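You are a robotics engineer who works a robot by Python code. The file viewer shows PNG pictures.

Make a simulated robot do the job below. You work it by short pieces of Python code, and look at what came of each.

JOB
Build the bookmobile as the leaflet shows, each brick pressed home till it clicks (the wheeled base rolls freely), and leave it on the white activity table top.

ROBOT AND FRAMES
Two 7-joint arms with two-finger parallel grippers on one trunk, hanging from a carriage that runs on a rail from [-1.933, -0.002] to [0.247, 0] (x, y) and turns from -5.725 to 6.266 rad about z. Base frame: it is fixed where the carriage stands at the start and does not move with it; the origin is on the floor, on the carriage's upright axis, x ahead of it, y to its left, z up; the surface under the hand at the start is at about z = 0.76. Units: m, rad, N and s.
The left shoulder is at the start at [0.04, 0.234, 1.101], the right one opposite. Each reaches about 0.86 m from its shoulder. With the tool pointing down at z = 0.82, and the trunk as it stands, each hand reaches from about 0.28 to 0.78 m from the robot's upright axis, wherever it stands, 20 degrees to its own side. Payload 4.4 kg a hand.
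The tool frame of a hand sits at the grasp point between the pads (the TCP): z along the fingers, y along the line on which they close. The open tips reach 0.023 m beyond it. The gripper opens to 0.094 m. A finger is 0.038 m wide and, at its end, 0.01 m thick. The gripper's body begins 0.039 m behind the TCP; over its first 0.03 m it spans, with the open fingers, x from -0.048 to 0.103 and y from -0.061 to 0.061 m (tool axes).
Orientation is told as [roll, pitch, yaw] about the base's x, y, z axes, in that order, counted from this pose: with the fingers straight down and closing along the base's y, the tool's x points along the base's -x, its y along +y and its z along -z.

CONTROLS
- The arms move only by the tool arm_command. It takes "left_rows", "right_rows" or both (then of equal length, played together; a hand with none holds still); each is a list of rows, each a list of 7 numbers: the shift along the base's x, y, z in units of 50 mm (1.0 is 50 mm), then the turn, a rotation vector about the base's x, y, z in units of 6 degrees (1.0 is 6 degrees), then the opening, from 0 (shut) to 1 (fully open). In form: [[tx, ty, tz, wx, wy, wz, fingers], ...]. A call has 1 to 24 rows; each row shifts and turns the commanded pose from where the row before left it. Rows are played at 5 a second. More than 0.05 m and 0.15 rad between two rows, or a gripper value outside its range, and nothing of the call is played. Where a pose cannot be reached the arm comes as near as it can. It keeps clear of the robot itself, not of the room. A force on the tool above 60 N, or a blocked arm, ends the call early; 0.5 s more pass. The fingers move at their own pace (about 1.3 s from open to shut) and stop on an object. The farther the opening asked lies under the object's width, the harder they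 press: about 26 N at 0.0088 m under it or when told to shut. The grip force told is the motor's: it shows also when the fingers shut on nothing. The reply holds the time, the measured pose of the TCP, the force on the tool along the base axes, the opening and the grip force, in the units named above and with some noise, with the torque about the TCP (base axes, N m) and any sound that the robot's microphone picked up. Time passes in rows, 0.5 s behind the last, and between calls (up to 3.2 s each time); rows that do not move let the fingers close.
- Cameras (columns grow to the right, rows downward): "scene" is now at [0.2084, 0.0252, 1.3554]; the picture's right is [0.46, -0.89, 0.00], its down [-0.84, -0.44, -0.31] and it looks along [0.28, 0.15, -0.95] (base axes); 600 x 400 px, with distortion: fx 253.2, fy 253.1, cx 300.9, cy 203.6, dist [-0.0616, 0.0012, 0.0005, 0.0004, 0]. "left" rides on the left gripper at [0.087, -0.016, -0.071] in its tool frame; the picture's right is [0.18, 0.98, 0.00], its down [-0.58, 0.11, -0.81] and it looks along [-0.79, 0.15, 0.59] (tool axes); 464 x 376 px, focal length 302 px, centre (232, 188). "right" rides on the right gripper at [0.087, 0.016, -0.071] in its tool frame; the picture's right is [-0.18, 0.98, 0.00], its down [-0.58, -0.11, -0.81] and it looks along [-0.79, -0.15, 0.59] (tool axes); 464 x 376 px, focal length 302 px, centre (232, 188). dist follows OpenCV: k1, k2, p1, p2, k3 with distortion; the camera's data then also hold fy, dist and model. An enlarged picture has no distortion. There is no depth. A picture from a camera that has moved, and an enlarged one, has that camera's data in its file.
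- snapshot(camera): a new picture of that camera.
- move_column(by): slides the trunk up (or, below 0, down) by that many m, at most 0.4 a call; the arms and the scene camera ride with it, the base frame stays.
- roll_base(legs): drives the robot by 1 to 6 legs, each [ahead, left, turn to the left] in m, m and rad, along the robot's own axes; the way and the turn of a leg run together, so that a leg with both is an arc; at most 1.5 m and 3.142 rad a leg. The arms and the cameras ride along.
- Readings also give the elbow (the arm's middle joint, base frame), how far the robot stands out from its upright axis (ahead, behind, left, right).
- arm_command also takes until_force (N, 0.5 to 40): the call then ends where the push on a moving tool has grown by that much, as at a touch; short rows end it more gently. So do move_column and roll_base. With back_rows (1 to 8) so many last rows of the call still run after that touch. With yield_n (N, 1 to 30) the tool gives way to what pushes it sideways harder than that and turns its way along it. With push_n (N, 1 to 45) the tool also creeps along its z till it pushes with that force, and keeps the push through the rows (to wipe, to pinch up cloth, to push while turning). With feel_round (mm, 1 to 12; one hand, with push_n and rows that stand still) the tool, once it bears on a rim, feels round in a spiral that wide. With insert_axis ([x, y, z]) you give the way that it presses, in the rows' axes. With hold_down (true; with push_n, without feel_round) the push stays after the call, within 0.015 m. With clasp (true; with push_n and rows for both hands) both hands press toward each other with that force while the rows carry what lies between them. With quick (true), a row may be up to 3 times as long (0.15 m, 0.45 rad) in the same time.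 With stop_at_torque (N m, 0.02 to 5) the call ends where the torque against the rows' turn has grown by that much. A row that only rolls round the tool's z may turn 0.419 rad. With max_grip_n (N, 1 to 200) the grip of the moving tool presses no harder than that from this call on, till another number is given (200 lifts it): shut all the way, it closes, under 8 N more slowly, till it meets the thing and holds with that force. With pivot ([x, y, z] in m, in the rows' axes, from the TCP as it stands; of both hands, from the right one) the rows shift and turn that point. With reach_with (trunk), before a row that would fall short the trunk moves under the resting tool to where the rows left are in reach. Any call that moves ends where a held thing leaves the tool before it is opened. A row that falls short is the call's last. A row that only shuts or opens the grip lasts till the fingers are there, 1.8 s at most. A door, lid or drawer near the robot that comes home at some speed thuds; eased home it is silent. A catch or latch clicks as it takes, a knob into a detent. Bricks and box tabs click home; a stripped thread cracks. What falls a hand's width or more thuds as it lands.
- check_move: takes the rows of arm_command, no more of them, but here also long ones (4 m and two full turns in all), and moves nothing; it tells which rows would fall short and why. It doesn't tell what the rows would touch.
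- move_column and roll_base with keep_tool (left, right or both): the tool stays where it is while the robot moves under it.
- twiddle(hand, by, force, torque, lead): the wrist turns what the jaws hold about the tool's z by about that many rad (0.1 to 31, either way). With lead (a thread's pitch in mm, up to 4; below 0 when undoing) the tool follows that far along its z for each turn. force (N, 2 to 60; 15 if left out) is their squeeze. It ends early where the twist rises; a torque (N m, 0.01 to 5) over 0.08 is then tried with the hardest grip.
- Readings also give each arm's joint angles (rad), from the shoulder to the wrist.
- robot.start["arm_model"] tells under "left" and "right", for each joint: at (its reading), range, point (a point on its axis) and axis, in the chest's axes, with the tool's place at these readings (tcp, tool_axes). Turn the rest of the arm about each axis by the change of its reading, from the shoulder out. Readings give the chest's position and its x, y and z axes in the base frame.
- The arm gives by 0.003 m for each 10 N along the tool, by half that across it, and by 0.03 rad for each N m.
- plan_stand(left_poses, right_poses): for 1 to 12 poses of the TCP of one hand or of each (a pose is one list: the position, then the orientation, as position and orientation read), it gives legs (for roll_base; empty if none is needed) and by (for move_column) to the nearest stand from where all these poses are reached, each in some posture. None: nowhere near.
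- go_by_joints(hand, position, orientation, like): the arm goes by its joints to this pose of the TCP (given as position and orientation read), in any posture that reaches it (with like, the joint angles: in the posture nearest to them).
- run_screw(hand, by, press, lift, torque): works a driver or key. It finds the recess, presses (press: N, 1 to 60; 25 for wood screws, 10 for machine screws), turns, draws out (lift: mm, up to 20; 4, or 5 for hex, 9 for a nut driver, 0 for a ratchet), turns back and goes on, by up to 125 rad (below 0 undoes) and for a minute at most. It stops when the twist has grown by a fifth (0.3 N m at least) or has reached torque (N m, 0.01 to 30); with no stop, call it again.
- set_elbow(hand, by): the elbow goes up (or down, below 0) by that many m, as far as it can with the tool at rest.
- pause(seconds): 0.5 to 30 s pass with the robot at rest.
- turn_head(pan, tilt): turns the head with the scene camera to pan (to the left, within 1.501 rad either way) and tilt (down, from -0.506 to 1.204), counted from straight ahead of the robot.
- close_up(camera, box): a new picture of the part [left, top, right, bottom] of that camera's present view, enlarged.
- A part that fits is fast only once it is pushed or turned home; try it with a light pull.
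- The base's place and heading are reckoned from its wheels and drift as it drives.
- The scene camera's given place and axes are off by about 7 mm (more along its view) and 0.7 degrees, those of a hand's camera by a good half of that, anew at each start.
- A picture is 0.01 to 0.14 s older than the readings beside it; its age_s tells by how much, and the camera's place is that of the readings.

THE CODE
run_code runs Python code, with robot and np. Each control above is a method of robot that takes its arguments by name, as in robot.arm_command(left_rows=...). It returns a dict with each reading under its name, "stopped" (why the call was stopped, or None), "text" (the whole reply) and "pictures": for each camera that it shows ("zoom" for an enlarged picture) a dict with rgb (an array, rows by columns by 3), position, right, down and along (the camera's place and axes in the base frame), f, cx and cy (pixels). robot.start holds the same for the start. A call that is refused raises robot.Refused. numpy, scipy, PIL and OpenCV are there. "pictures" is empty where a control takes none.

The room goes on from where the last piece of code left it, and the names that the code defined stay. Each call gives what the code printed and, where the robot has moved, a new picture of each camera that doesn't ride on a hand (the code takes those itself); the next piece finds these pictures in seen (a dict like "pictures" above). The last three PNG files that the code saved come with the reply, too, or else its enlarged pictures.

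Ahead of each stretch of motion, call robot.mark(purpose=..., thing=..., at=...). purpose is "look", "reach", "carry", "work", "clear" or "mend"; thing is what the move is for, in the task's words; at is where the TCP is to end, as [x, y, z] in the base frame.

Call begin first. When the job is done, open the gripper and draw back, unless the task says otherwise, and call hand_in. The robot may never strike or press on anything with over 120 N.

Request:
begin()

```text
The code runs in /workdir/runs/start0.
clock: 0.0
left_position: [0.3209, 0.419, 1.0151]
left_orientation: [-0.002, 0.001, -0.001]
left_contact_force: [0.7, 0.7, 1.0]
left_torque: [0.0, -0.03, 0.0]
left_opening: 0.0941
left_grasp_force: 0.1
left_joint angles: [0.194, 1.41, 0.169, 2.306, 1.702, -1.948, 0.761]
left_elbow: [0.0806, 0.6047, 1.0552]
right_position: [0.449, 0.0218, 1.0136]
right_orientation: [0.001, 0.001, -0.002]
right_contact_force: [1.0, 0.0, 0.5]
right_torque: [-0.01, 0.01, -0.02]
right_opening: 0.0938
right_grasp_force: 0.1
right_joint angles: [1.372, 0.178, -1.124, 1.792, 1.456, -2.011, 1.545]
right_elbow: [0.4074, -0.2724, 1.0383]
trunk travel left (down, up): [-0.238, 0.532]
robot x, y, heading: [0.0012, 0.001, -0.001]
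stands out: [0.499, 0.094, 0.682, 0.339]
chest position: [0.0, -0.0002, 1.1018]
chest axes: [[1.0, 0.0, 0.0], [0.0, 1.0, 0.0], [0.0, 0.0, 1.0]]
head pan, tilt: [0.48, 1.251]
at 0 s; pictures: scene
```

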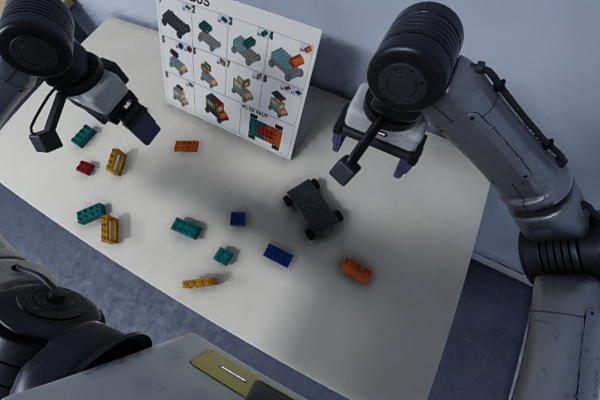

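```python
from PIL import Image
import cv2, json
print(robot.start.keys())
p=robot.start['pictures']['scene']
print({k:v for k,v in p.items() if k!='rgb'})
r=robot.close_up(camera='scene',box=[145,0,335,165])
print(r['text'])
z=r['pictures']['zoom'];print({k:(v if k!='rgb' else v.shape) for k,v in z.items()})
```

```text
dict_keys(['stopped', 'text', 'clock', 'left_position', 'left_orientation', 'left_contact_force', 'left_torque', 'left_opening', 'left_grasp_force', 'left_joint angles', 'left_elbow', 'right_position', 'right_orientation', 'right_contact_force', 'right_torque', 'right_opening', 'right_grasp_force', 'right_joint angles', 'right_elbow', 'trunk travel left (down, up)', 'robot x, y, heading', 'stands out', 'chest position', 'chest axes', 'head pan, tilt', 'pictures', 'arm_model'])
{'position': array([0.2084, 0.0252, 1.3554]), 'right': array([ 0.4618, -0.887 ,  0.    ]), 'down': array([-0.842 , -0.4384, -0.3143]), 'along': array([ 0.2788,  0.1452, -0.9493]), 'f': 253.2, 'cx': 300.9, 'cy': 203.6, 'fy': 253.1, 'dist': array([-0.0616,  0.0012,  0.0005,  0.0004,  0.    ]), 'model': 'radial', 'age_s': 0.117}
2.18 times; it has an f, cx and cy of its own
{'position': array([0.2084, 0.0252, 1.3554]), 'right': array([ 0.4618, -0.887 ,  0.    ]), 'down': array([-0.842 , -0.4384, -0.3143]), 'along': array([ 0.2788,  0.1452, -0.9493]), 'f': 552.8, 'cx': 444.8, 'cy': 480.1, 'age_s': 0.117, 'rgb': (396, 600, 3)}
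at 0 s; pictures: 002_zoom.png
```

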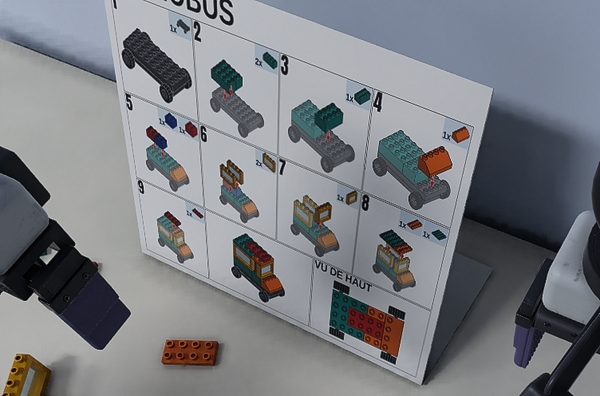

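```python
def zoom(cam,box,name=None,scale=1):
    r=robot.close_up(camera=cam,box=box)
    z=r['pictures']['zoom']
    if name:
        im=Image.fromarray(z['rgb'])
        if scale!=1: im=im.resize((int(im.width*scale),int(im.height*scale)),Image.LANCZOS)
        im.save(name)
    return z
z1=zoom('scene',[152,0,232,54],'a.png',2)
z2=zoom('scene',[222,14,322,90],'b.png',2)
z3=zoom('scene',[157,36,237,90],'c.png',2)
```

```text
at 0 s; pictures: a.png, b.png, c.png
```

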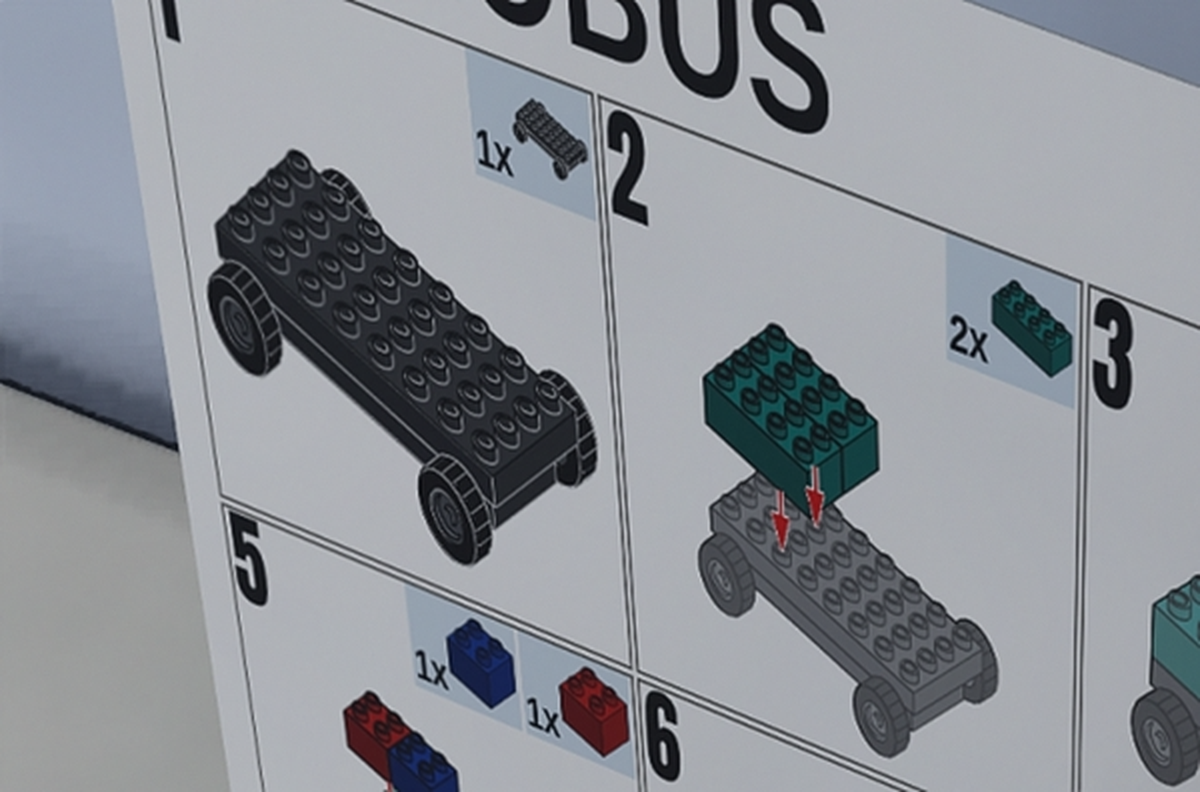

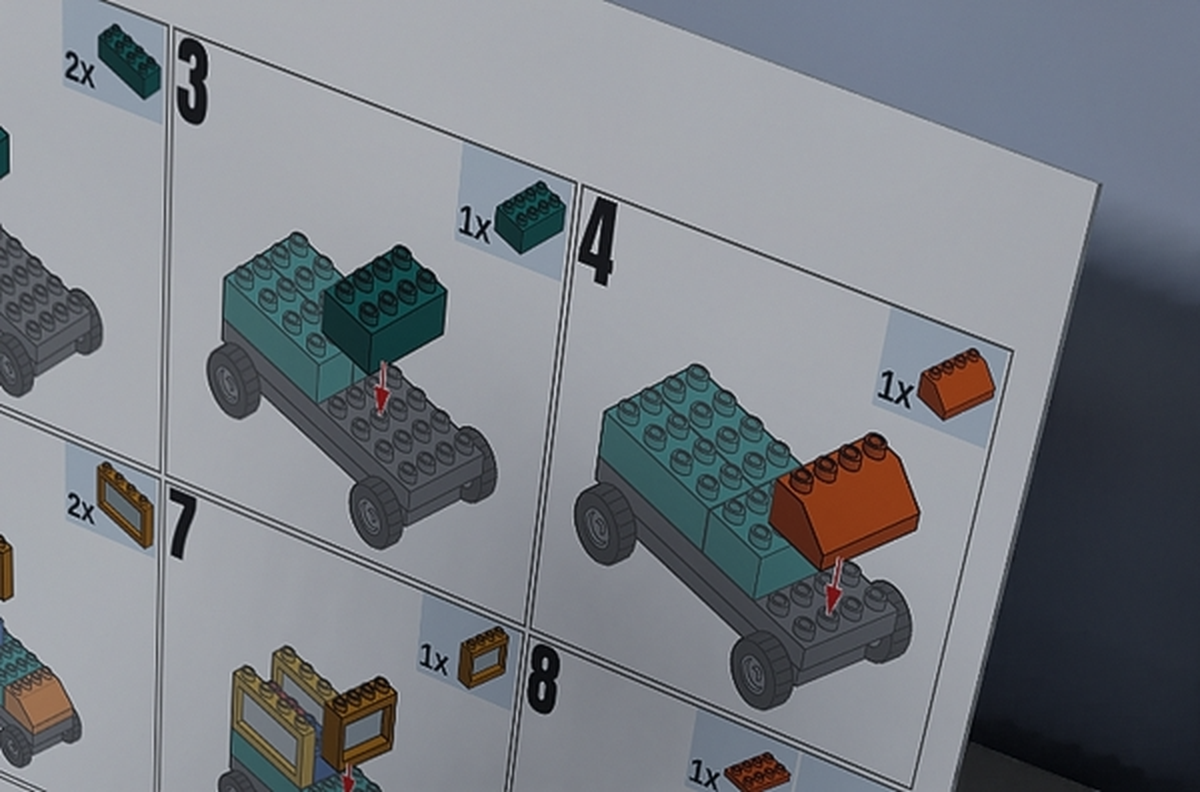

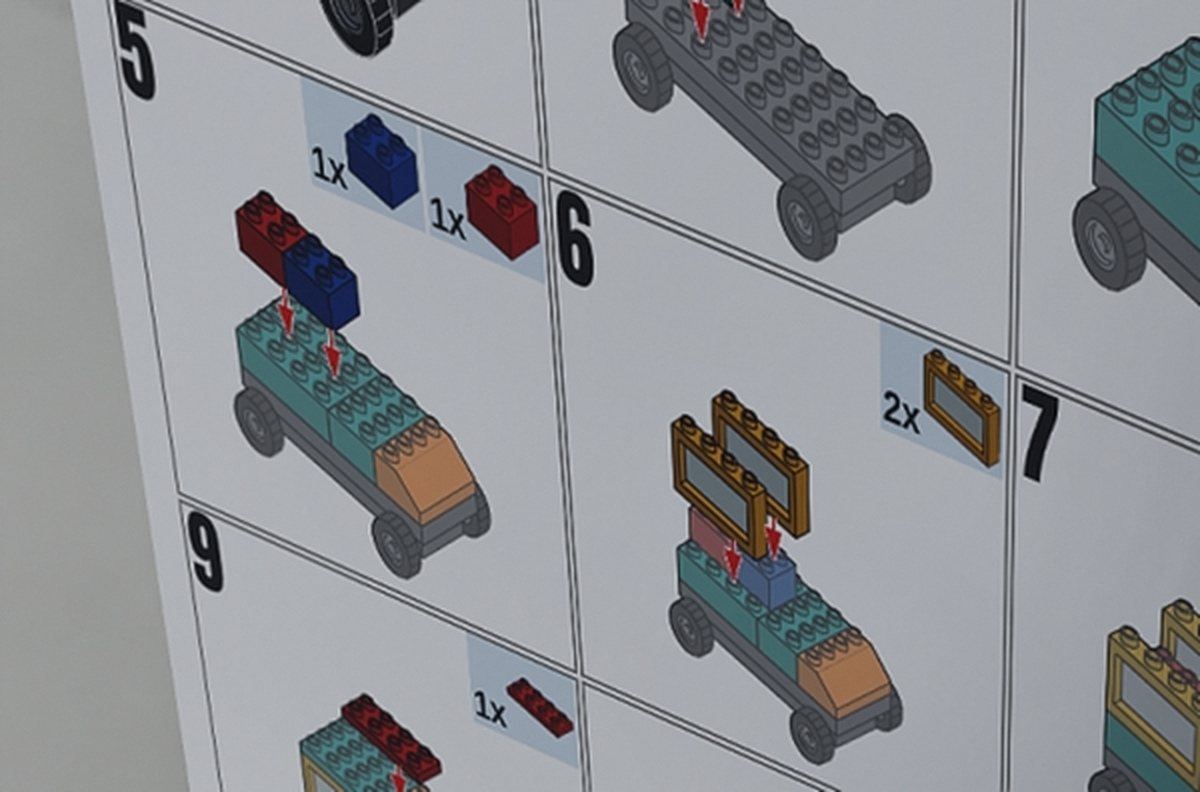

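```python
z4=zoom('scene',[220,60,305,125],'a.png',2)
z5=zoom('scene',[162,70,246,130],'b.png',2)
z6=zoom('scene',[232,100,308,162],'c.png',2)
```

```text
at 0 s; pictures: a.png, b.png, c.png
```

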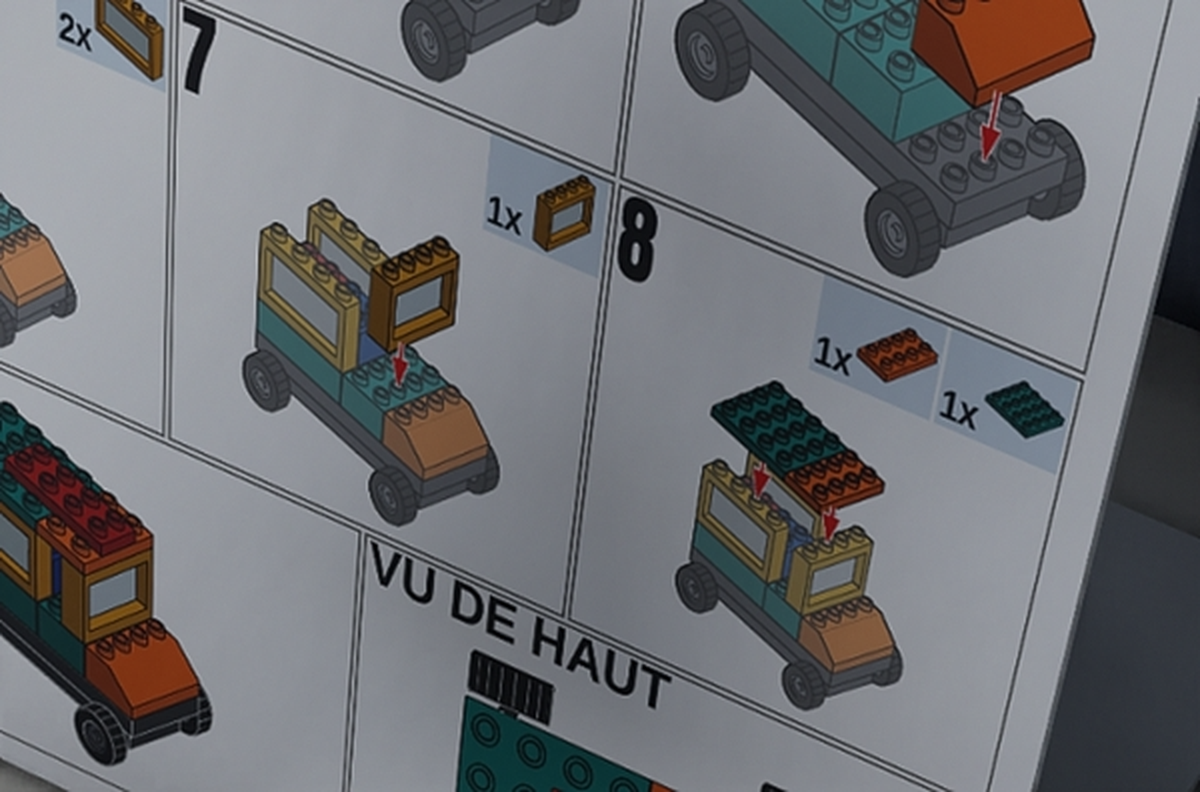

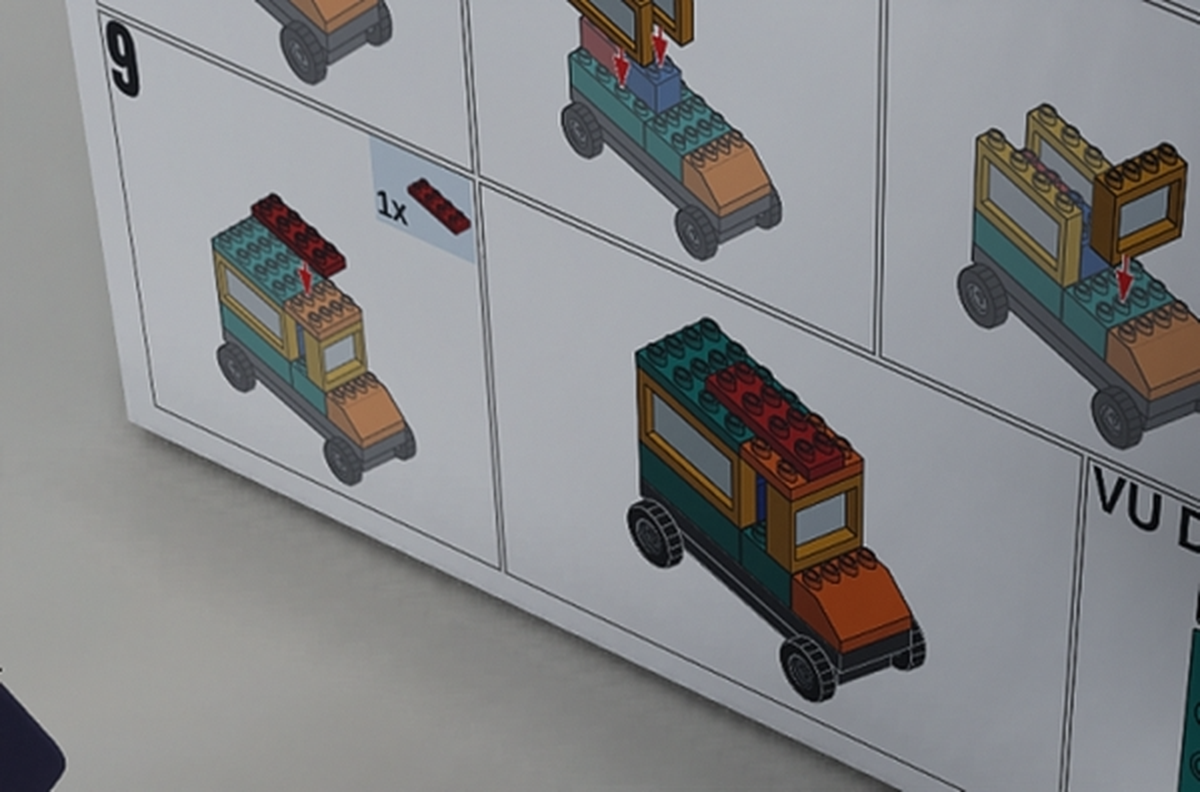

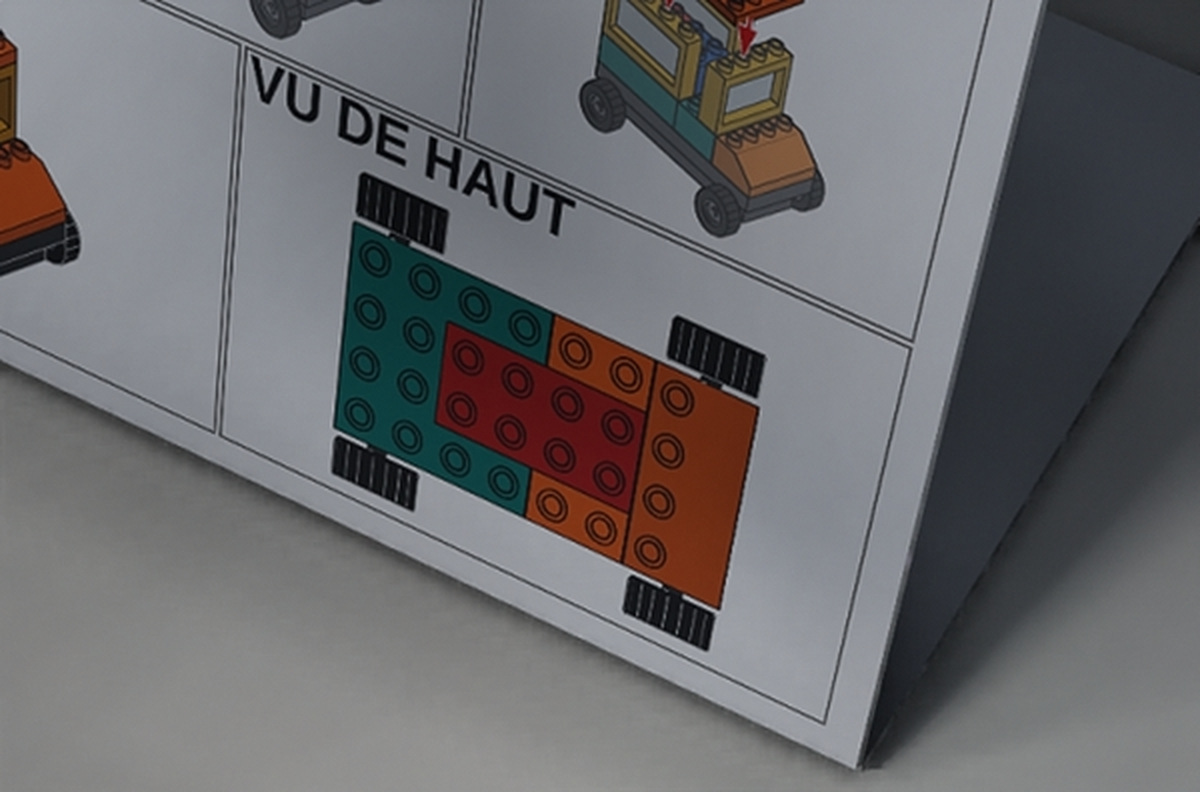

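```python
za=zoom('scene',[30,105,180,205],'a.png',2)
zb=zoom('scene',[60,190,250,310],'b.png',2)
zc=zoom('scene',[215,165,395,295],'c.png',2)
```

```text
at 0 s; pictures: a.png, b.png, c.png
```

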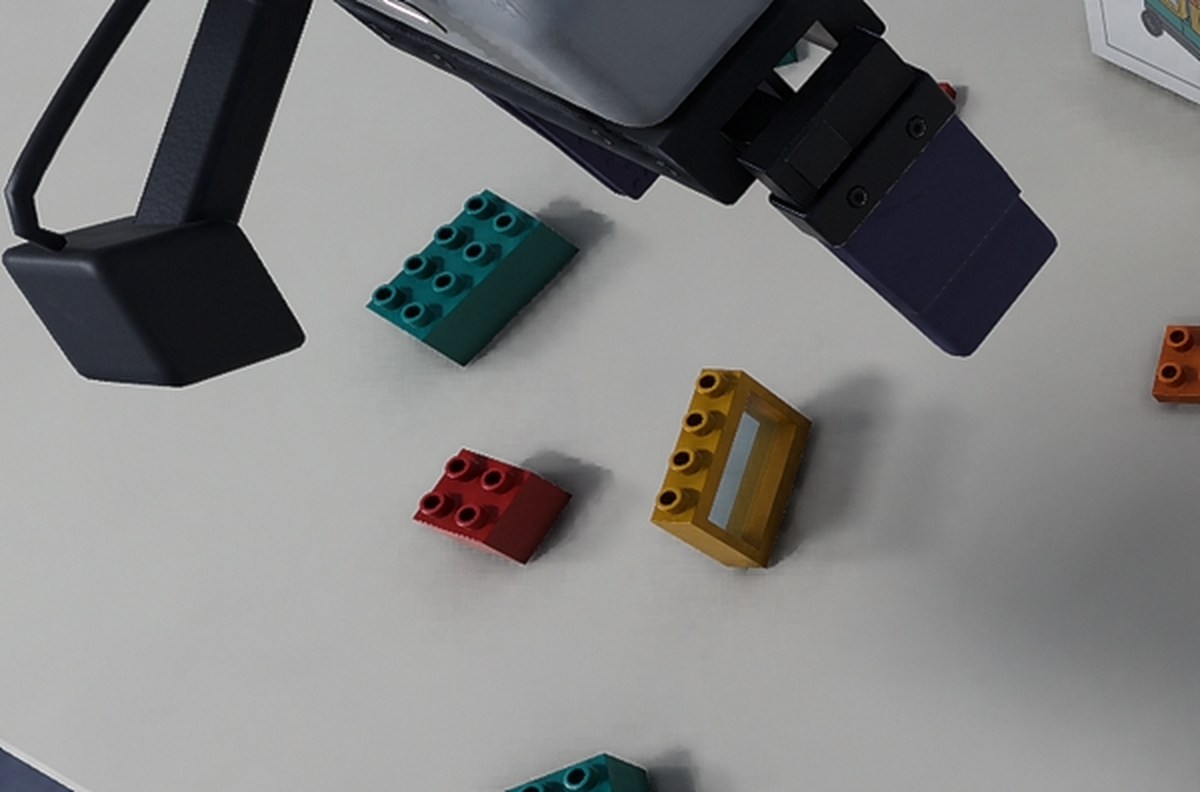

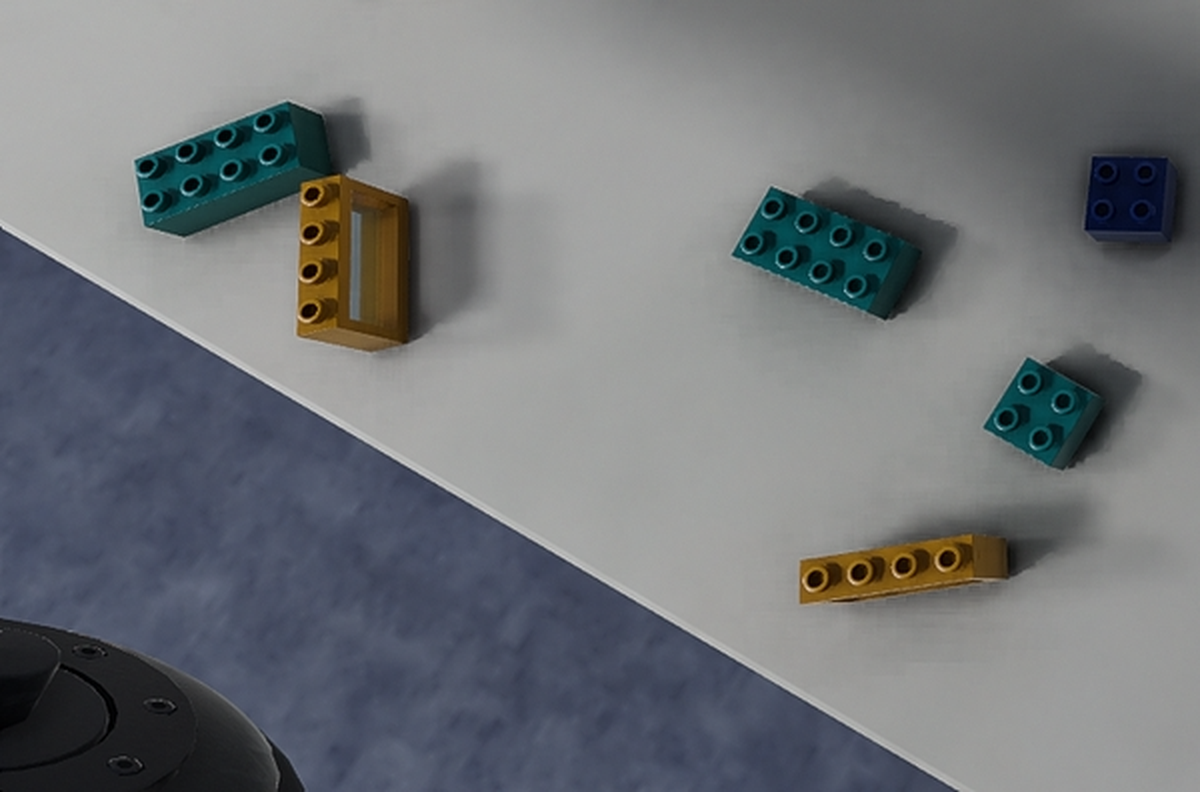

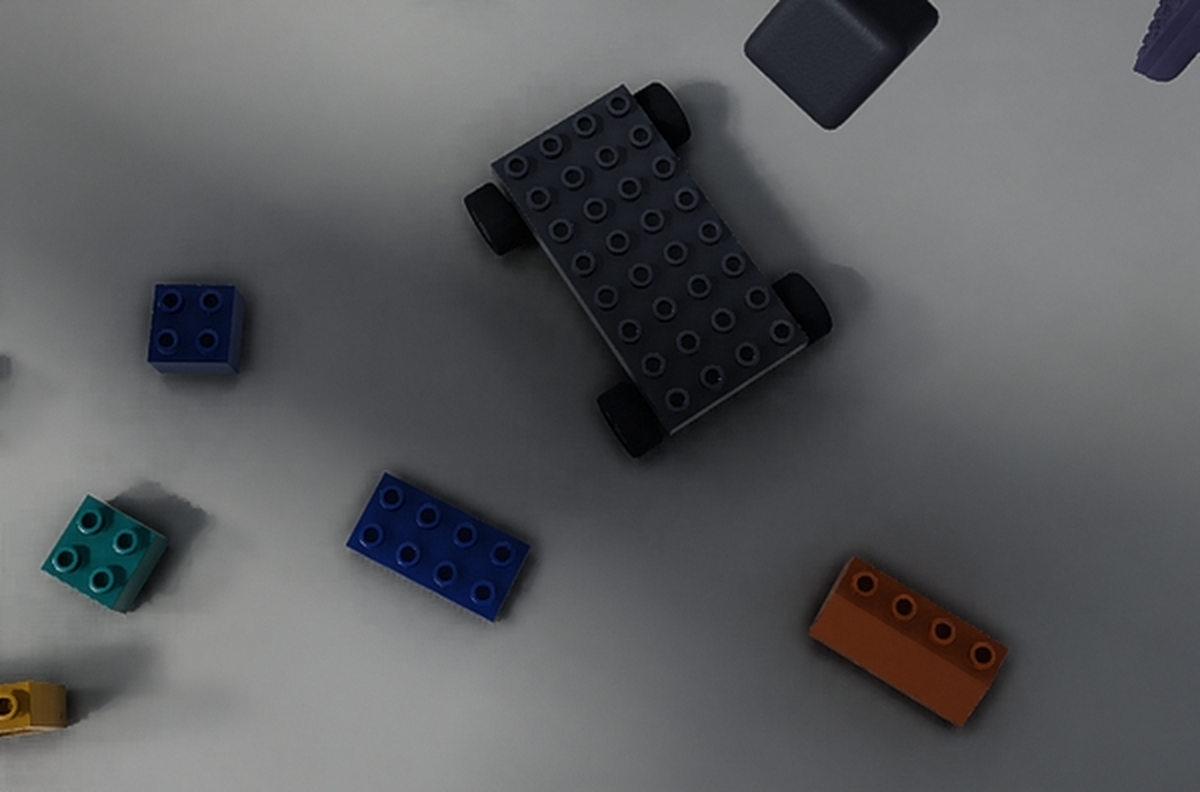

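```python
def snap(cam,name=None,scale=2):
    r=robot.snapshot(camera=cam)
    z=r['pictures'][cam]
    if name:
        im=Image.fromarray(z['rgb'])
        if scale!=1: im=im.resize((int(im.width*scale),int(im.height*scale)),Image.LANCZOS)
        im.save(name)
    return z
L0=snap('left','a.png');R0=snap('right','b.png');S0=snap('scene','c.png')
for p in (L0,R0): print({k:v for k,v in p.items() if k!='rgb'})
print(robot.start['arm_model'])
```

```text
{'position': array([0.2326, 0.4018, 1.0855]), 'right': array([-1.847e-01,  9.828e-01, -5.000e-04]), 'down': array([0.5824, 0.1097, 0.8055]), 'along': array([ 0.7916,  0.1485, -0.5926]), 'f': 302.3, 'cx': 232.0, 'cy': 188.0, 'age_s': 0.132}
{'position': array([0.3615, 0.0372, 1.0853]), 'right': array([1.853e-01, 9.827e-01, 1.000e-04]), 'down': array([ 0.581 , -0.1096,  0.8065]), 'along': array([ 0.7925, -0.1493, -0.5913]), 'f': 302.3, 'cx': 232.0, 'cy': 188.0, 'age_s': 0.127}
{'left': {'at': [0.19426, 1.4104, 0.1693, 2.30523, 1.70117, -1.94709, 0.76184], 'range': [[-1.15192, 2.96706], [-0.40143, 2.56563], [-2.56563, 2.56563], [0.03491, 2.51327], [-2.86234, 2.86234], [-2.00713, 2.00713], [-3.00197, 3.00197]], 'point': [[0.04, 0.1614, 0.0], [0.04, 0.2343, 0.0], [0.0435, 0.3453, -0.0176], [0.0808, 0.6049, -0.0476], [0.1712, 0.5615, -0.0056], [0.3203, 0.4195, 0.0757], [0.3202, 0.4195, 0.0207]], 'axis': [[0.0, -1.0, 0.0], [0.9812, 0.0, 0.193], [-0.0308, -0.9872, 0.1566], [0.353, -0.1573, -0.9223], [-0.6734, 0.6417, -0.3672], [-0.69, -0.7239, 0.0003], [0.0004, 0.0, 1.0]], 'slides': [False, False, False, False, False, False, False], 'tcp': [0.3202, 0.4195, -0.0863], 'tool_axes': [[-1.0, -0.0004, 0.0004], [-0.0004, 1.0, 0.0], [-0.0004, 0.0, -1.0]]}, 'right': {'at': [1.3727, 0.1782, -1.12417, 1.79158, 1.45613, -2.0101, 1.54374],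 'range': [[-1.15192, 2.96706], [-0.40143, 2.56563], [-2.56563, 2.56563], [0.03491, 2.51327], [-2.86234, 2.86234], [-2.00713, 2.00713], [-3.00197, 3.00197]], 'point': [[0.04, -0.1614, 0.0], [0.04, -0.2344, 0.0], [0.1484, -0.2543, -0.0217], [0.4089, -0.273, -0.0603], [0.4426, -0.178, -0.0192], [0.448, 0.0222, 0.0748], [0.448, 0.0222, 0.0198]], 'axis': [[0.0, -1.0, 0.0], [-0.1968, 0.0, -0.9804], [0.9649, -0.1772, -0.1937], [0.1025, -0.4251, 0.8993], [0.0245, 0.9049, 0.4249], [0.9996, -0.0273, 0.0004], [0.0004, -0.0003, -1.0]], 'slides': [False, False, False, False, False, False, False], 'tcp': [0.4481, 0.0222, -0.0872], 'tool_axes': [[-1.0, 0.0003, -0.0004], [0.0003, 1.0, -0.0003], [0.0004, -0.0003, -1.0]]}}
at 0 s; pictures: a.png, b.png, c.png
```

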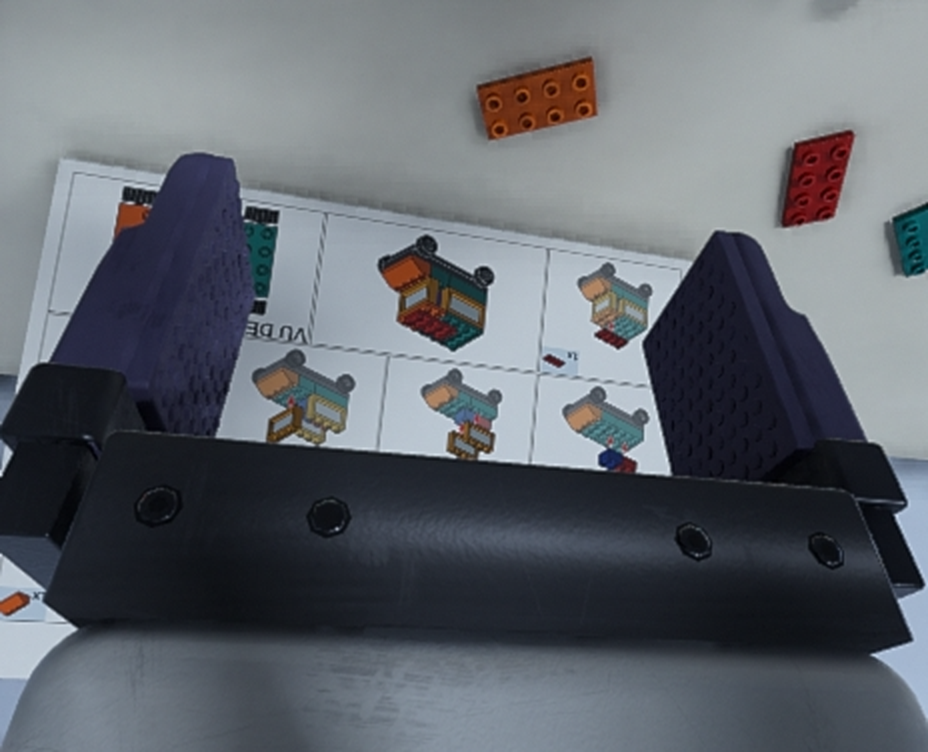

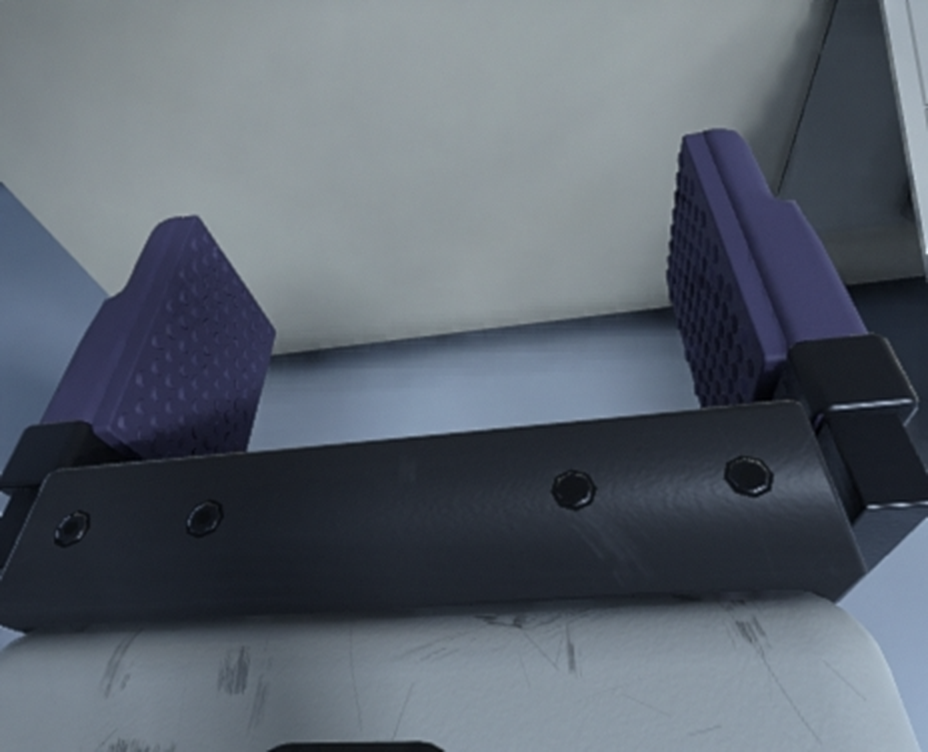

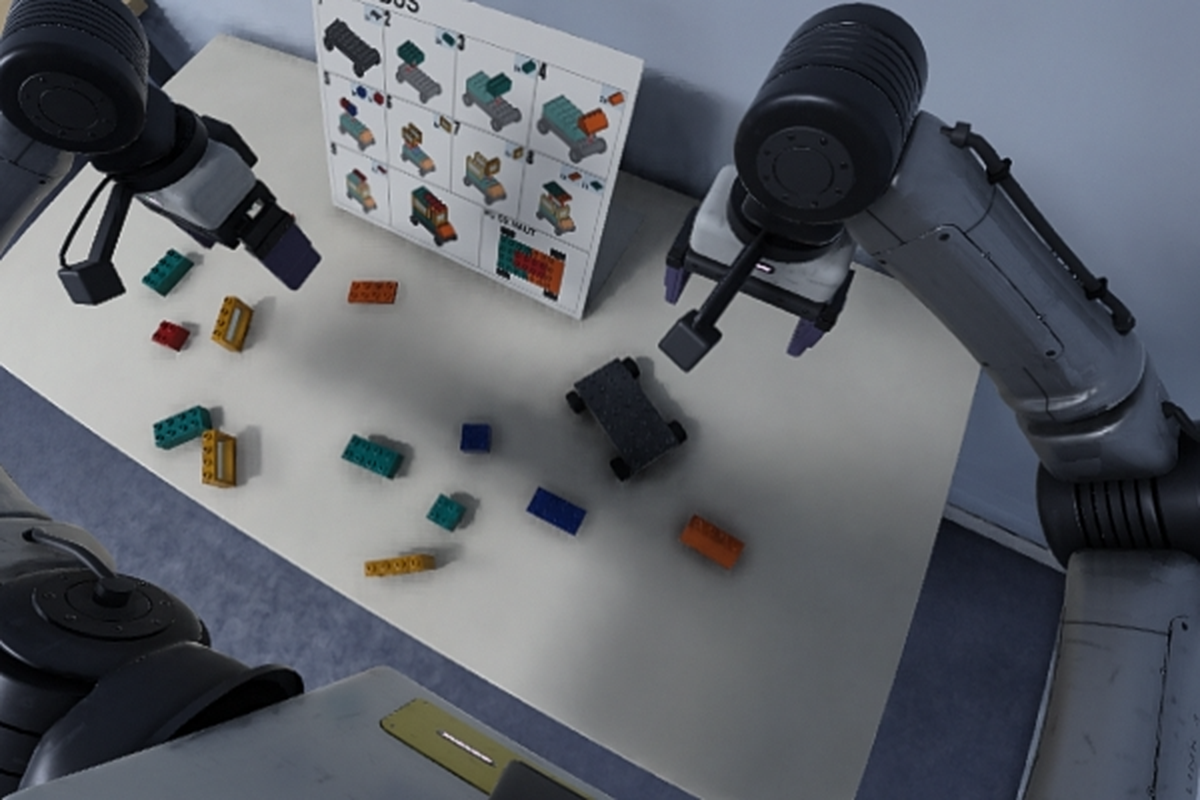

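```python
def ray(p,u,v):
    f=p['f'];fy=p.get('fy',f)
    if 'dist' in p:
        K=np.array([[f,0,p['cx']],[0,fy,p['cy']],[0,0,1]])
        x,y=cv2.undistortPoints(np.array([[[u,v]]],float),K,np.array(p['dist']))[0,0]
    else:
        x=(u-p['cx'])/f;y=(v-p['cy'])/fy
    return np.array(p['along'])+x*np.array(p['right'])+y*np.array(p['down'])
def onz(p,u,v,z):
    d=ray(p,u,v);o=np.array(p['position']);return o+d*(z-o[2])/d[2]
np.set_printoptions(precision=4,suppress=True,linewidth=150)
T=0.76
def show(name,p,pts,h):
    P=np.array([onz(p,u/2,v/2,T+h) for u,v in pts])
    d=P[1]-P[0]
    print(name,P.mean(0),'len',np.round(np.linalg.norm(d),4),'ang',np.round(np.degrees(np.arctan2(d[1],d[0])),1))
show('base',zc,[(516,165),(677,399),(782,330),(618,103)],0.035)
show('blue22',zc,[(170,299),(210,299),(207,340),(166,340)],0.023)
show('teal22',zc,[(89,520),(125,540),(101,579),(65,559)],0.023)
show('blue24',zc,[(391,496),(502,553),(483,592),(370,535)],0.023)
show('slope',zc,[(865,582),(983,655)],0.023)
show('tealA',zb,[(772,207),(875,248),(856,285),(752,242)],0.023)
show('tealB',zb,[(147,166),(264,121),(271,153),(153,200)],0.023)
show('tealC',za,[(384,295),(477,204),(506,221),(413,313)],0.023)
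show('red22',za,[(457,466),(494,477),(468,515),(431,503)],0.023)
show('win1',zb,[(816,579),(948,559)],0.043)
show('win2',zb,[(309,310),(313,194)],0.043)
show('win3',za,[(668,499),(708,381)],0.043)
show('orangeP',L0,[(492,103),(581,82),(585,109),(498,129)],0.014)
show('redP',L0,[(810,160),(799,209),(827,206),(839,154)],0.014)
print('tealP',onz(L0,910/2,245/2,T+0.01))
for n,uv in dict(leafR=(583,320),leafL=(333,206),tabfarL=(222,34),tabfarR=(983,370),tabnearR=(858,798),tabnear=(700,798),tabnear2=(0,366),tabL=(0,260)).items():
    print(n,onz(S0,uv[0]/2,uv[1]/2,T))
```

```text
base [0.3814 0.0839 0.795 ] len 0.1122 ang -119.2
blue22 [0.2758 0.2301 0.783 ] len 0.0157 ang -62.5
teal22 [0.1847 0.2138 0.783 ] len 0.0159 ang -90.1
blue24 [0.245  0.1024 0.783 ] len 0.047 ang -89.1
slope [ 0.304 -0.069  0.783] len 0.0488 ang -94.6
tealA [0.1983 0.3289 0.783 ] len 0.0474 ang -83.6
tealB [0.1127 0.5711 0.783 ] len 0.0471 ang -38.1
tealC [0.2745 0.756  0.783 ] len 0.048 ang -2.6
red22 [0.2017 0.678  0.783 ] len 0.0158 ang -79.4
win1 [0.1117 0.2249 0.803 ] len 0.0476 ang -54.1
win2 [0.1063 0.4905 0.803 ] len 0.0472 ang 40.1
win3 [0.2551 0.5974 0.803 ] len 0.048 ang 24.3
orangeP [0.3991 0.4739 0.774 ] len 0.0476 ang 114.6
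redP [0.415  0.6547 0.774 ] len 0.0364 ang 25.4
tealP [0.4501 0.7511 0.77  ]
leafR [0.4791 0.1941 0.76  ]
leafL [0.4777 0.613  0.76  ]
tabfarL [0.7015 1.0675 0.76  ]
tabfarR [ 0.6616 -0.3058  0.76  ]
tabnearR [ 0.1283 -0.3147  0.76  ]
tabnear [ 0.0571 -0.1663  0.76  ]
tabnear2 [0.0411 0.9094 0.76  ]
tabL [0.1633 1.068  0.76  ]
at 0 s; pictures: none, as the robot has not moved
```

```python
from scipy.spatial.transform import Rotation as Rot
st=robot.start
def chk(hand,pos,yaw):
    p0=np.array(st[hand+'_position'])
    d=(np.array(pos)-p0)/0.05
    rows=[[d[0],d[1],d[2]+2,0,0,yaw/6,1],[0,0,-2,0,0,0,1]]
    try:
        r=robot.check_move(**{hand+'_rows':rows})
        return r['text']
    except robot.Refused as e: return 'REF '+str(e)
for n,h,pos,yaw in [('tealA','left',(0.198,0.329,0.79),6),('tealA','right',(0.198,0.329,0.79),6),('tealB','left',(0.113,0.571,0.79),52),('tealC','left',(0.2745,0.756,0.79),87),('tealC','left',(0.2745,0.756,0.79),-93),
  ('win1','right',(0.1117,0.225,0.80),36),('win1','right',(0.1117,0.225,0.80),216),('win1','left',(0.1117,0.225,0.80),36),('win2','left',(0.106,0.49,0.80),-50),('blue','right',(0.276,0.23,0.79),28),('blue','left',(0.276,0.23,0.79),-62),('slope','right',(0.296,-0.069,0.79),-5),('slope','left',(0.296,-0.069,0.79),-5),
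  ('tealP','left',(0.45,0.78,0.785),20),('base','left',(0.38,0.084,0.82),-29),('base','left',(0.38,0.084,0.82),-119),('base','left',(0.38,0.084,0.82),61),('base','right',(0.38,0.084,0.82),61),('base','right',(0.38,0.084,0.82),-29)]:
    print(n,h,yaw,chk(h,pos,yaw))
for i in range(4):
    r=robot.snapshot(camera='left');print(r['text'],r.keys(),{k:v for k,v in r['pictures']['left'].items() if k in('position','along','right')})
```

```text
tealA left 6 left hand would fall short: row 1, 2 (row 1: joint 4 at its end (1 is at the shoulder); short by 0.123 m and 0.07 rad; the last pose is in reach with the trunk moved by 0.1 m; with reach_with the robot looks for a place from which the rows are in reach)
tealA right 6 right hand would fall short: row 1, 2 (row 1: joint 2 at its end (1 is at the shoulder); short by 0.105 m and 0.017 rad; no clear posture reaches the last pose from here; it does with the tool turned by [0.524, 0.052, 0.0] rad about the base axes; with reach_with the robot looks for a place from which the rows are in reach)
tealB left 52 every row is in reach
tealC left 87 every row is in reach
tealC left -93 every row is in reach
win1 right 36 right hand would fall short: row 1, 2 (row 1: the arm would meet the robot's body; short by 0.119 m and 0.175 rad; no clear posture reaches the last pose from here; it does with the tool turned by [0.035, 0.262, 0.0] rad about the base axes; with reach_with the robot looks for a place from which the rows are in reach)
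win1 right 216 right hand would fall short: row 1, 2 (row 1: joint 2 at its end (1 is at the shoulder); short by 0.06 m and 0.559 rad; no clear posture reaches the last pose from here; it does with the tool turned by [0.209, 0.157, 0.0] rad about the base axes; with reach_with the robot looks for a place from which the rows are in reach)
win1 left 36 left hand would fall short: row 1, 2 (row 1: joint 4 at its end (1 is at the shoulder); short by 0.242 m and 0.489 rad; the last pose is in reach with the trunk moved by 0.15 m; with reach_with the robot looks for a place from which the rows are in reach)
win2 left -50 left hand would fall short: row 1, 2 (row 1: joint 4, 6 at its end (1 is at the shoulder); short by 0.118 m and 0.401 rad; another posture of the arm reaches the last pose; with reach_with the robot looks for a place from which the rows are in reach)
blue right 28 every row is in reach
blue left -62 left hand would fall short: row 1, 2 (row 1: joint 4 at its end (1 is at the shoulder); short by 0.126 m and 0.593 rad; the last pose is in reach with the trunk moved by 0.05 m; with reach_with the robot looks for a place from which the rows are in reach)
slope right -5 every row is in reach
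slope left -5 left hand would fall short: row 1, 2 (row 1: joint 4, 6 at its end (1 is at the shoulder); short by 0.352 m and 0.052 rad; another posture of the arm reaches the last pose; with reach_with the robot looks for a place from which the rows are in reach)
tealP left 20 left hand would fall short: row 1, 2 (row 1: joint 1 at its end (1 is at the shoulder); short by 0.006 m and 0.0 rad; another posture of the arm reaches the last pose; with reach_with the robot looks for a place from which the rows are in reach)
base left -29 left hand would fall short: row 1 (row 1: the arm would meet the other arm; short by 0.007 m and 0.017 rad; another posture of the arm reaches the last pose; with reach_with the robot looks for a place from which the rows are in reach)
base left -119 left hand would fall short: row 1, 2 (row 1: joint 1, 2 at its end (1 is at the shoulder); short by 0.034 m and 0.192 rad; another posture of the arm reaches the last pose; with reach_with the robot looks for a place from which the rows are in reach)
base left 61 left hand would fall short: row 1 (row 1: the arm would meet the other arm; short by 0.007 m and 0.017 rad; another posture of the arm reaches the last pose; with reach_with the robot looks for a place from which the rows are in reach)
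base right 61 every row is in reach
base right -29 every row is in reach
taken dict_keys(['stopped', 'text', 'taken', 'pictures']) {'position': array([0.2326, 0.4018, 1.0855]), 'right': array([-0.1847,  0.9828, -0.0005]), 'along': array([ 0.7916,  0.1485, -0.5926])}
taken dict_keys(['stopped', 'text', 'taken', 'pictures']) {'position': array([0.2326, 0.4018, 1.0855]), 'right': array([-0.1847,  0.9828, -0.0005]), 'along': array([ 0.7916,  0.1485, -0.5926])}
taken dict_keys(['stopped', 'text', 'taken', 'pictures']) {'position': array([0.2326, 0.4018, 1.0855]), 'right': array([-0.1847,  0.9828, -0.0005]), 'along': array([ 0.7916,  0.1485, -0.5926])}
taken dict_keys(['stopped', 'text', 'taken', 'pictures']) {'position': array([0.2326, 0.4018, 1.0855]), 'right': array([-0.1847,  0.9828, -0.0005]), 'along': array([ 0.7916,  0.1485, -0.5926])}
at 0 s; pictures: scene
```

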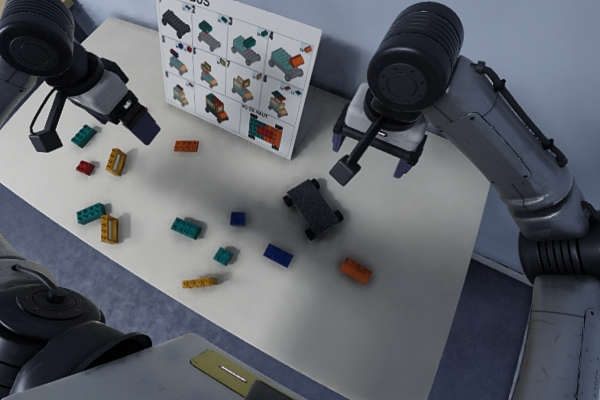

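```python
from scipy.optimize import least_squares
AM=robot.start['arm_model']
def fk(hand,q,pts=False):
    m=AM[hand];R=np.eye(3);t=np.zeros(3);P=[]
    for i in range(7):
        a=np.array(m['axis'][i]);a=a/np.linalg.norm(a);p=np.array(m['point'][i])
        P.append(R@p+t)
        Ri=cv2.Rodrigues(a*(q[i]-m['at'][i]))[0]
        t=t+R@(p-Ri@p);R=R@Ri
    out=(R@np.array(m['tcp'])+t, R@np.array(m['tool_axes']).T)
    return out+(np.array(P),) if pts else out
R0t=np.diag([-1.,1,-1])
def Ryaw(y): return Rot.from_euler('z',y,degrees=True).as_matrix()@R0t
for q4 in (0.035,0.3,0.6,1.0,2.3,2.513):
    q=list(AM['left']['at']);q[3]=q4
    P=fk('left',q,True)[2];print(q4,np.linalg.norm(P[5]-P[1]))
def ik(hand,pos,yaw,stand,q0=None):
    X,th,H=stand
    Rs=Rot.from_euler('z',th).as_matrix()
    p=Rs.T@(np.array(pos)-np.array([X,0,H]));Rt=Rs.T@Ryaw(yaw)
    rg=np.array(AM[hand]['range']);mid=rg.mean(1);hw=(rg[:,1]-rg[:,0])/2
    def f(q):
        a,b=fk(hand,q)
        return np.r_[(a-p)*100,cv2.Rodrigues(b@Rt.T)[0].ravel()*30,0.3*((q-mid)/hw)**3]
    s=least_squares(f,np.clip(AM['left']['at'] if q0 is None else q0,rg[:,0]+1e-3,rg[:,1]-1e-3),bounds=(rg[:,0],rg[:,1]))
    err=np.linalg.norm(s.fun[:3])*10
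    mg=np.minimum(s.x-rg[:,0],rg[:,1]-s.x)
    return s.x,err,mg,Rs@fk(hand,s.x,True)[2][3]+np.array([X,0,H])
tg=[('tealA',(0.198,0.329,0.79),6),('tealAup',(0.198,0.329,0.87),6),('tealB',(0.113,0.571,0.79),52),('tealC',(0.2745,0.756,0.79),87),('win1',(0.1117,0.225,0.80),36),('win1up',(0.1117,0.225,0.86),36),('win2up',(0.106,0.49,0.88),-50),('blue',(0.276,0.23,0.79),28),('orangeP',(0.399,0.474,0.785),25),('redP',(0.415,0.655,0.785),25),('tealP',(0.45,0.78,0.785),20),('base',(0.38,0.084,0.82),-29),('base',(0.37,0.06,0.82),61),('baseup',(0.37,0.06,0.95),61)]
for stand in [(-0.14,0,1.15),(-0.18,-0.2,1.18),(-0.08,0.2,1.18)]:
    print(stand)
    for n,p,y in tg:
        q,e,mg,el=ik('left',p,y,stand);print('  ',n,np.round(q,2),'err %.1f'%e,'margin %.2f j%d'%(mg.min(),mg.argmin()+1),np.round(el,2))
print(robot.plan_stand(left_poses=[list(p)+[0,0,np.radians(y)] for n,p,y in tg if n not in('tealP','redP')])['text'])
print(robot.plan_stand(left_poses=[list(p)+[0,0,np.radians(y)] for n,p,y in tg if n not in('tealA','blue')])['text'])
```

```text
0.035 0.701062727499069
0.3 0.7015980474811545
0.6 0.6874418250717116
1.0 0.6447857752105565
2.3 0.3459650543443075
2.513 0.27981813310146814
(-0.14, 0, 1.15)
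   tealA [ 0.8   1.24 -1.35  2.22  1.06 -1.31  1.12] err 0.0 margin 0.29 j4 [0.01 0.58 1.05]
   tealAup [ 1.06  1.32 -1.42  2.34  1.24 -1.41  1.14] err 0.0 margin 0.17 j4 [0.01 0.59 1.09]
   tealB [-0.7   0.95  0.57  1.96  1.06 -1.54  0.92] err 0.0 margin 0.45 j1 [-0.21  0.55  0.98]
   tealC [ 0.78  1.22 -1.    0.77  1.53 -1.26  1.01] err 0.0 margin 0.74 j4 [0.02 0.58 1.05]
   win1 [ 0.79  1.05 -1.5   2.5   0.84 -1.51  2.09] err 0.1 margin 0.01 j4 [0.05 0.54 1.  ]
   win1up [ 1.16  1.05 -1.71  2.51  1.09 -1.46  2.14] err 26.2 margin 0.00 j4 [0.09 0.54 1.06]
   win2up [-0.79  1.02  0.72  2.3   1.19 -1.71 -0.55] err 0.0 margin 0.21 j4 [-0.21  0.56  1.01]
   blue [ 1.08  0.91 -1.56  2.03  1.13 -1.37  1.65] err 0.0 margin 0.49 j4 [0.13 0.51 1.03]
   orangeP [ 1.05  1.03 -1.35  1.33  1.36 -1.28  0.74] err 0.0 margin 0.73 j6 [0.09 0.54 1.05]
   redP [ 1.07  0.85 -1.11  0.47  1.36 -1.32  0.01] err 0.0 margin 0.44 j4 [0.14 0.5  1.03]
   tealP [ 1.1   0.79 -0.47  0.18  0.77 -1.24 -0.36] err 78.2 margin 0.14 j4 [0.16 0.49 1.05]
   base [ 1.31  0.45 -1.67  1.61  1.32 -1.37  0.7 ] err 0.0 margin 0.64 j6 [0.24 0.37 1.06]
   base [ 1.26  0.41 -1.62  1.62  1.28 -1.42  2.31] err 0.0 margin 0.59 j6 [0.24 0.35 1.04]
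   baseup [ 1.62  0.43 -1.74  1.73  1.59 -1.41  2.36] err 0.0 margin 0.59 j6 [0.25 0.36 1.16]
(-0.18, -0.2, 1.18)
   tealA [ 0.42  1.39 -1.09  2.17  1.02 -1.15  1.15] err 0.0 margin 0.35 j4 [0.03 0.57 1.1 ]
   tealAup [ 0.52  1.5  -1.01  2.3   1.19 -1.26  1.15] err 0.0 margin 0.21 j4 [0.02 0.58 1.14]
   tealB [-0.74  0.7   0.77  1.88  0.94 -1.59  0.79] err 0.0 margin 0.41 j1 [-0.21  0.51  0.96]
   tealC [ 0.35  1.24 -0.51  0.59  1.51 -1.23  0.89] err 0.0 margin 0.56 j4 [0.05 0.55 1.06]
   win1 [ 0.42  1.2  -1.21  2.45  0.77 -1.41  2.07] err 0.1 margin 0.06 j4 [0.05 0.54 1.03]
   win1up [ 0.84  1.26 -1.49  2.51  0.96 -1.4   2.12] err 16.9 margin 0.00 j4 [0.08 0.54 1.09]
   win2up [-0.87  0.77  0.87  2.25  1.08 -1.74 -0.67] err 0.0 margin 0.26 j6 [-0.22  0.53  1.  ]
   blue [ 0.86  1.08 -1.39  1.99  1.08 -1.3   1.63] err 0.0 margin 0.52 j4 [0.12 0.5  1.05]
   orangeP [ 0.81  1.18 -1.17  1.27  1.4  -1.19  0.7 ] err 0.0 margin 0.81 j6 [0.1  0.52 1.07]
   redP [ 0.95  0.9  -0.71  0.19  1.15 -1.27 -0.17] err 4.2 margin 0.16 j4 [0.17 0.45 1.06]
   tealP [ 0.94  0.98 -0.62  0.18  1.11 -1.17 -0.35] err 89.1 margin 0.14 j4 [0.16 0.48 1.07]
   base [ 1.2   0.66 -1.59  1.61  1.26 -1.34  0.68] err 0.0 margin 0.67 j6 [0.23 0.36 1.07]
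   base [ 1.14  0.61 -1.51  1.62  1.21 -1.4   2.29] err 0.0 margin 0.61 j6 [0.23 0.35 1.05]
   baseup [ 1.52  0.66 -1.69  1.76  1.5  -1.43  2.36] err 0.0 margin 0.58 j6 [0.25 0.36 1.16]
(-0.08, 0.2, 1.18)
   tealA [ 0.83  1.07 -1.47  2.2   0.96 -1.34  1.09] err 0.0 margin 0.32 j4 [0.   0.58 1.04]
   tealAup [ 1.1   1.13 -1.56  2.34  1.13 -1.42  1.14] err 0.0 margin 0.17 j4 [0.01 0.59 1.09]
   tealB [-0.59  1.3   0.1   1.93  1.16 -1.2   1.06] err 0.0 margin 0.56 j1 [-0.19  0.59  1.08]
   tealC [ 0.9   1.04 -1.11  0.77  1.44 -1.25  1.  ] err 0.0 margin 0.74 j4 [0.02 0.58 1.06]
   win1 [ 0.75  0.9  -1.6   2.46  0.73 -1.55  2.01] err 0.1 margin 0.05 j4 [0.03 0.54 0.99]
   win1up [ 1.05  0.87 -1.74  2.51  0.94 -1.53  2.11] err 21.2 margin 0.00 j4 [0.08 0.54 1.04]
   win2up [-0.66  1.21  0.38  2.3   1.15 -1.54 -0.52] err 0.0 margin 0.22 j4 [-0.21  0.57  1.07]
   blue [ 1.04  0.72 -1.63  2.01  1.03 -1.39  1.64] err 0.0 margin 0.50 j4 [0.12 0.51 1.03]
   orangeP [ 1.05  0.84 -1.41  1.34  1.29 -1.28  0.74] err 0.0 margin 0.73 j6 [0.1  0.54 1.05]
   redP [ 1.08  0.68 -1.15  0.51  1.3  -1.29  0.02] err 0.0 margin 0.47 j4 [0.14 0.5  1.05]
   tealP [ 1.12  0.59 -0.36  0.18  0.58 -1.22 -0.38] err 76.5 margin 0.14 j4 [0.16 0.49 1.07]
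   base [ 1.24  0.26 -1.71  1.61  1.24 -1.37  0.71] err 0.0 margin 0.64 j6 [0.24 0.37 1.06]
   base [ 1.18  0.22 -1.64  1.62  1.18 -1.44  2.31] err 0.0 margin 0.56 j6 [0.24 0.35 1.04]
   baseup [ 1.55  0.23 -1.74  1.76  1.52 -1.4   2.4 ] err 0.0 margin 0.60 j7 [0.27 0.36 1.17]
legs: [[0.1489, 0.0002, 0.0]]
by: 0.2
legs: None
by: None
at 0 s; pictures: scene
```

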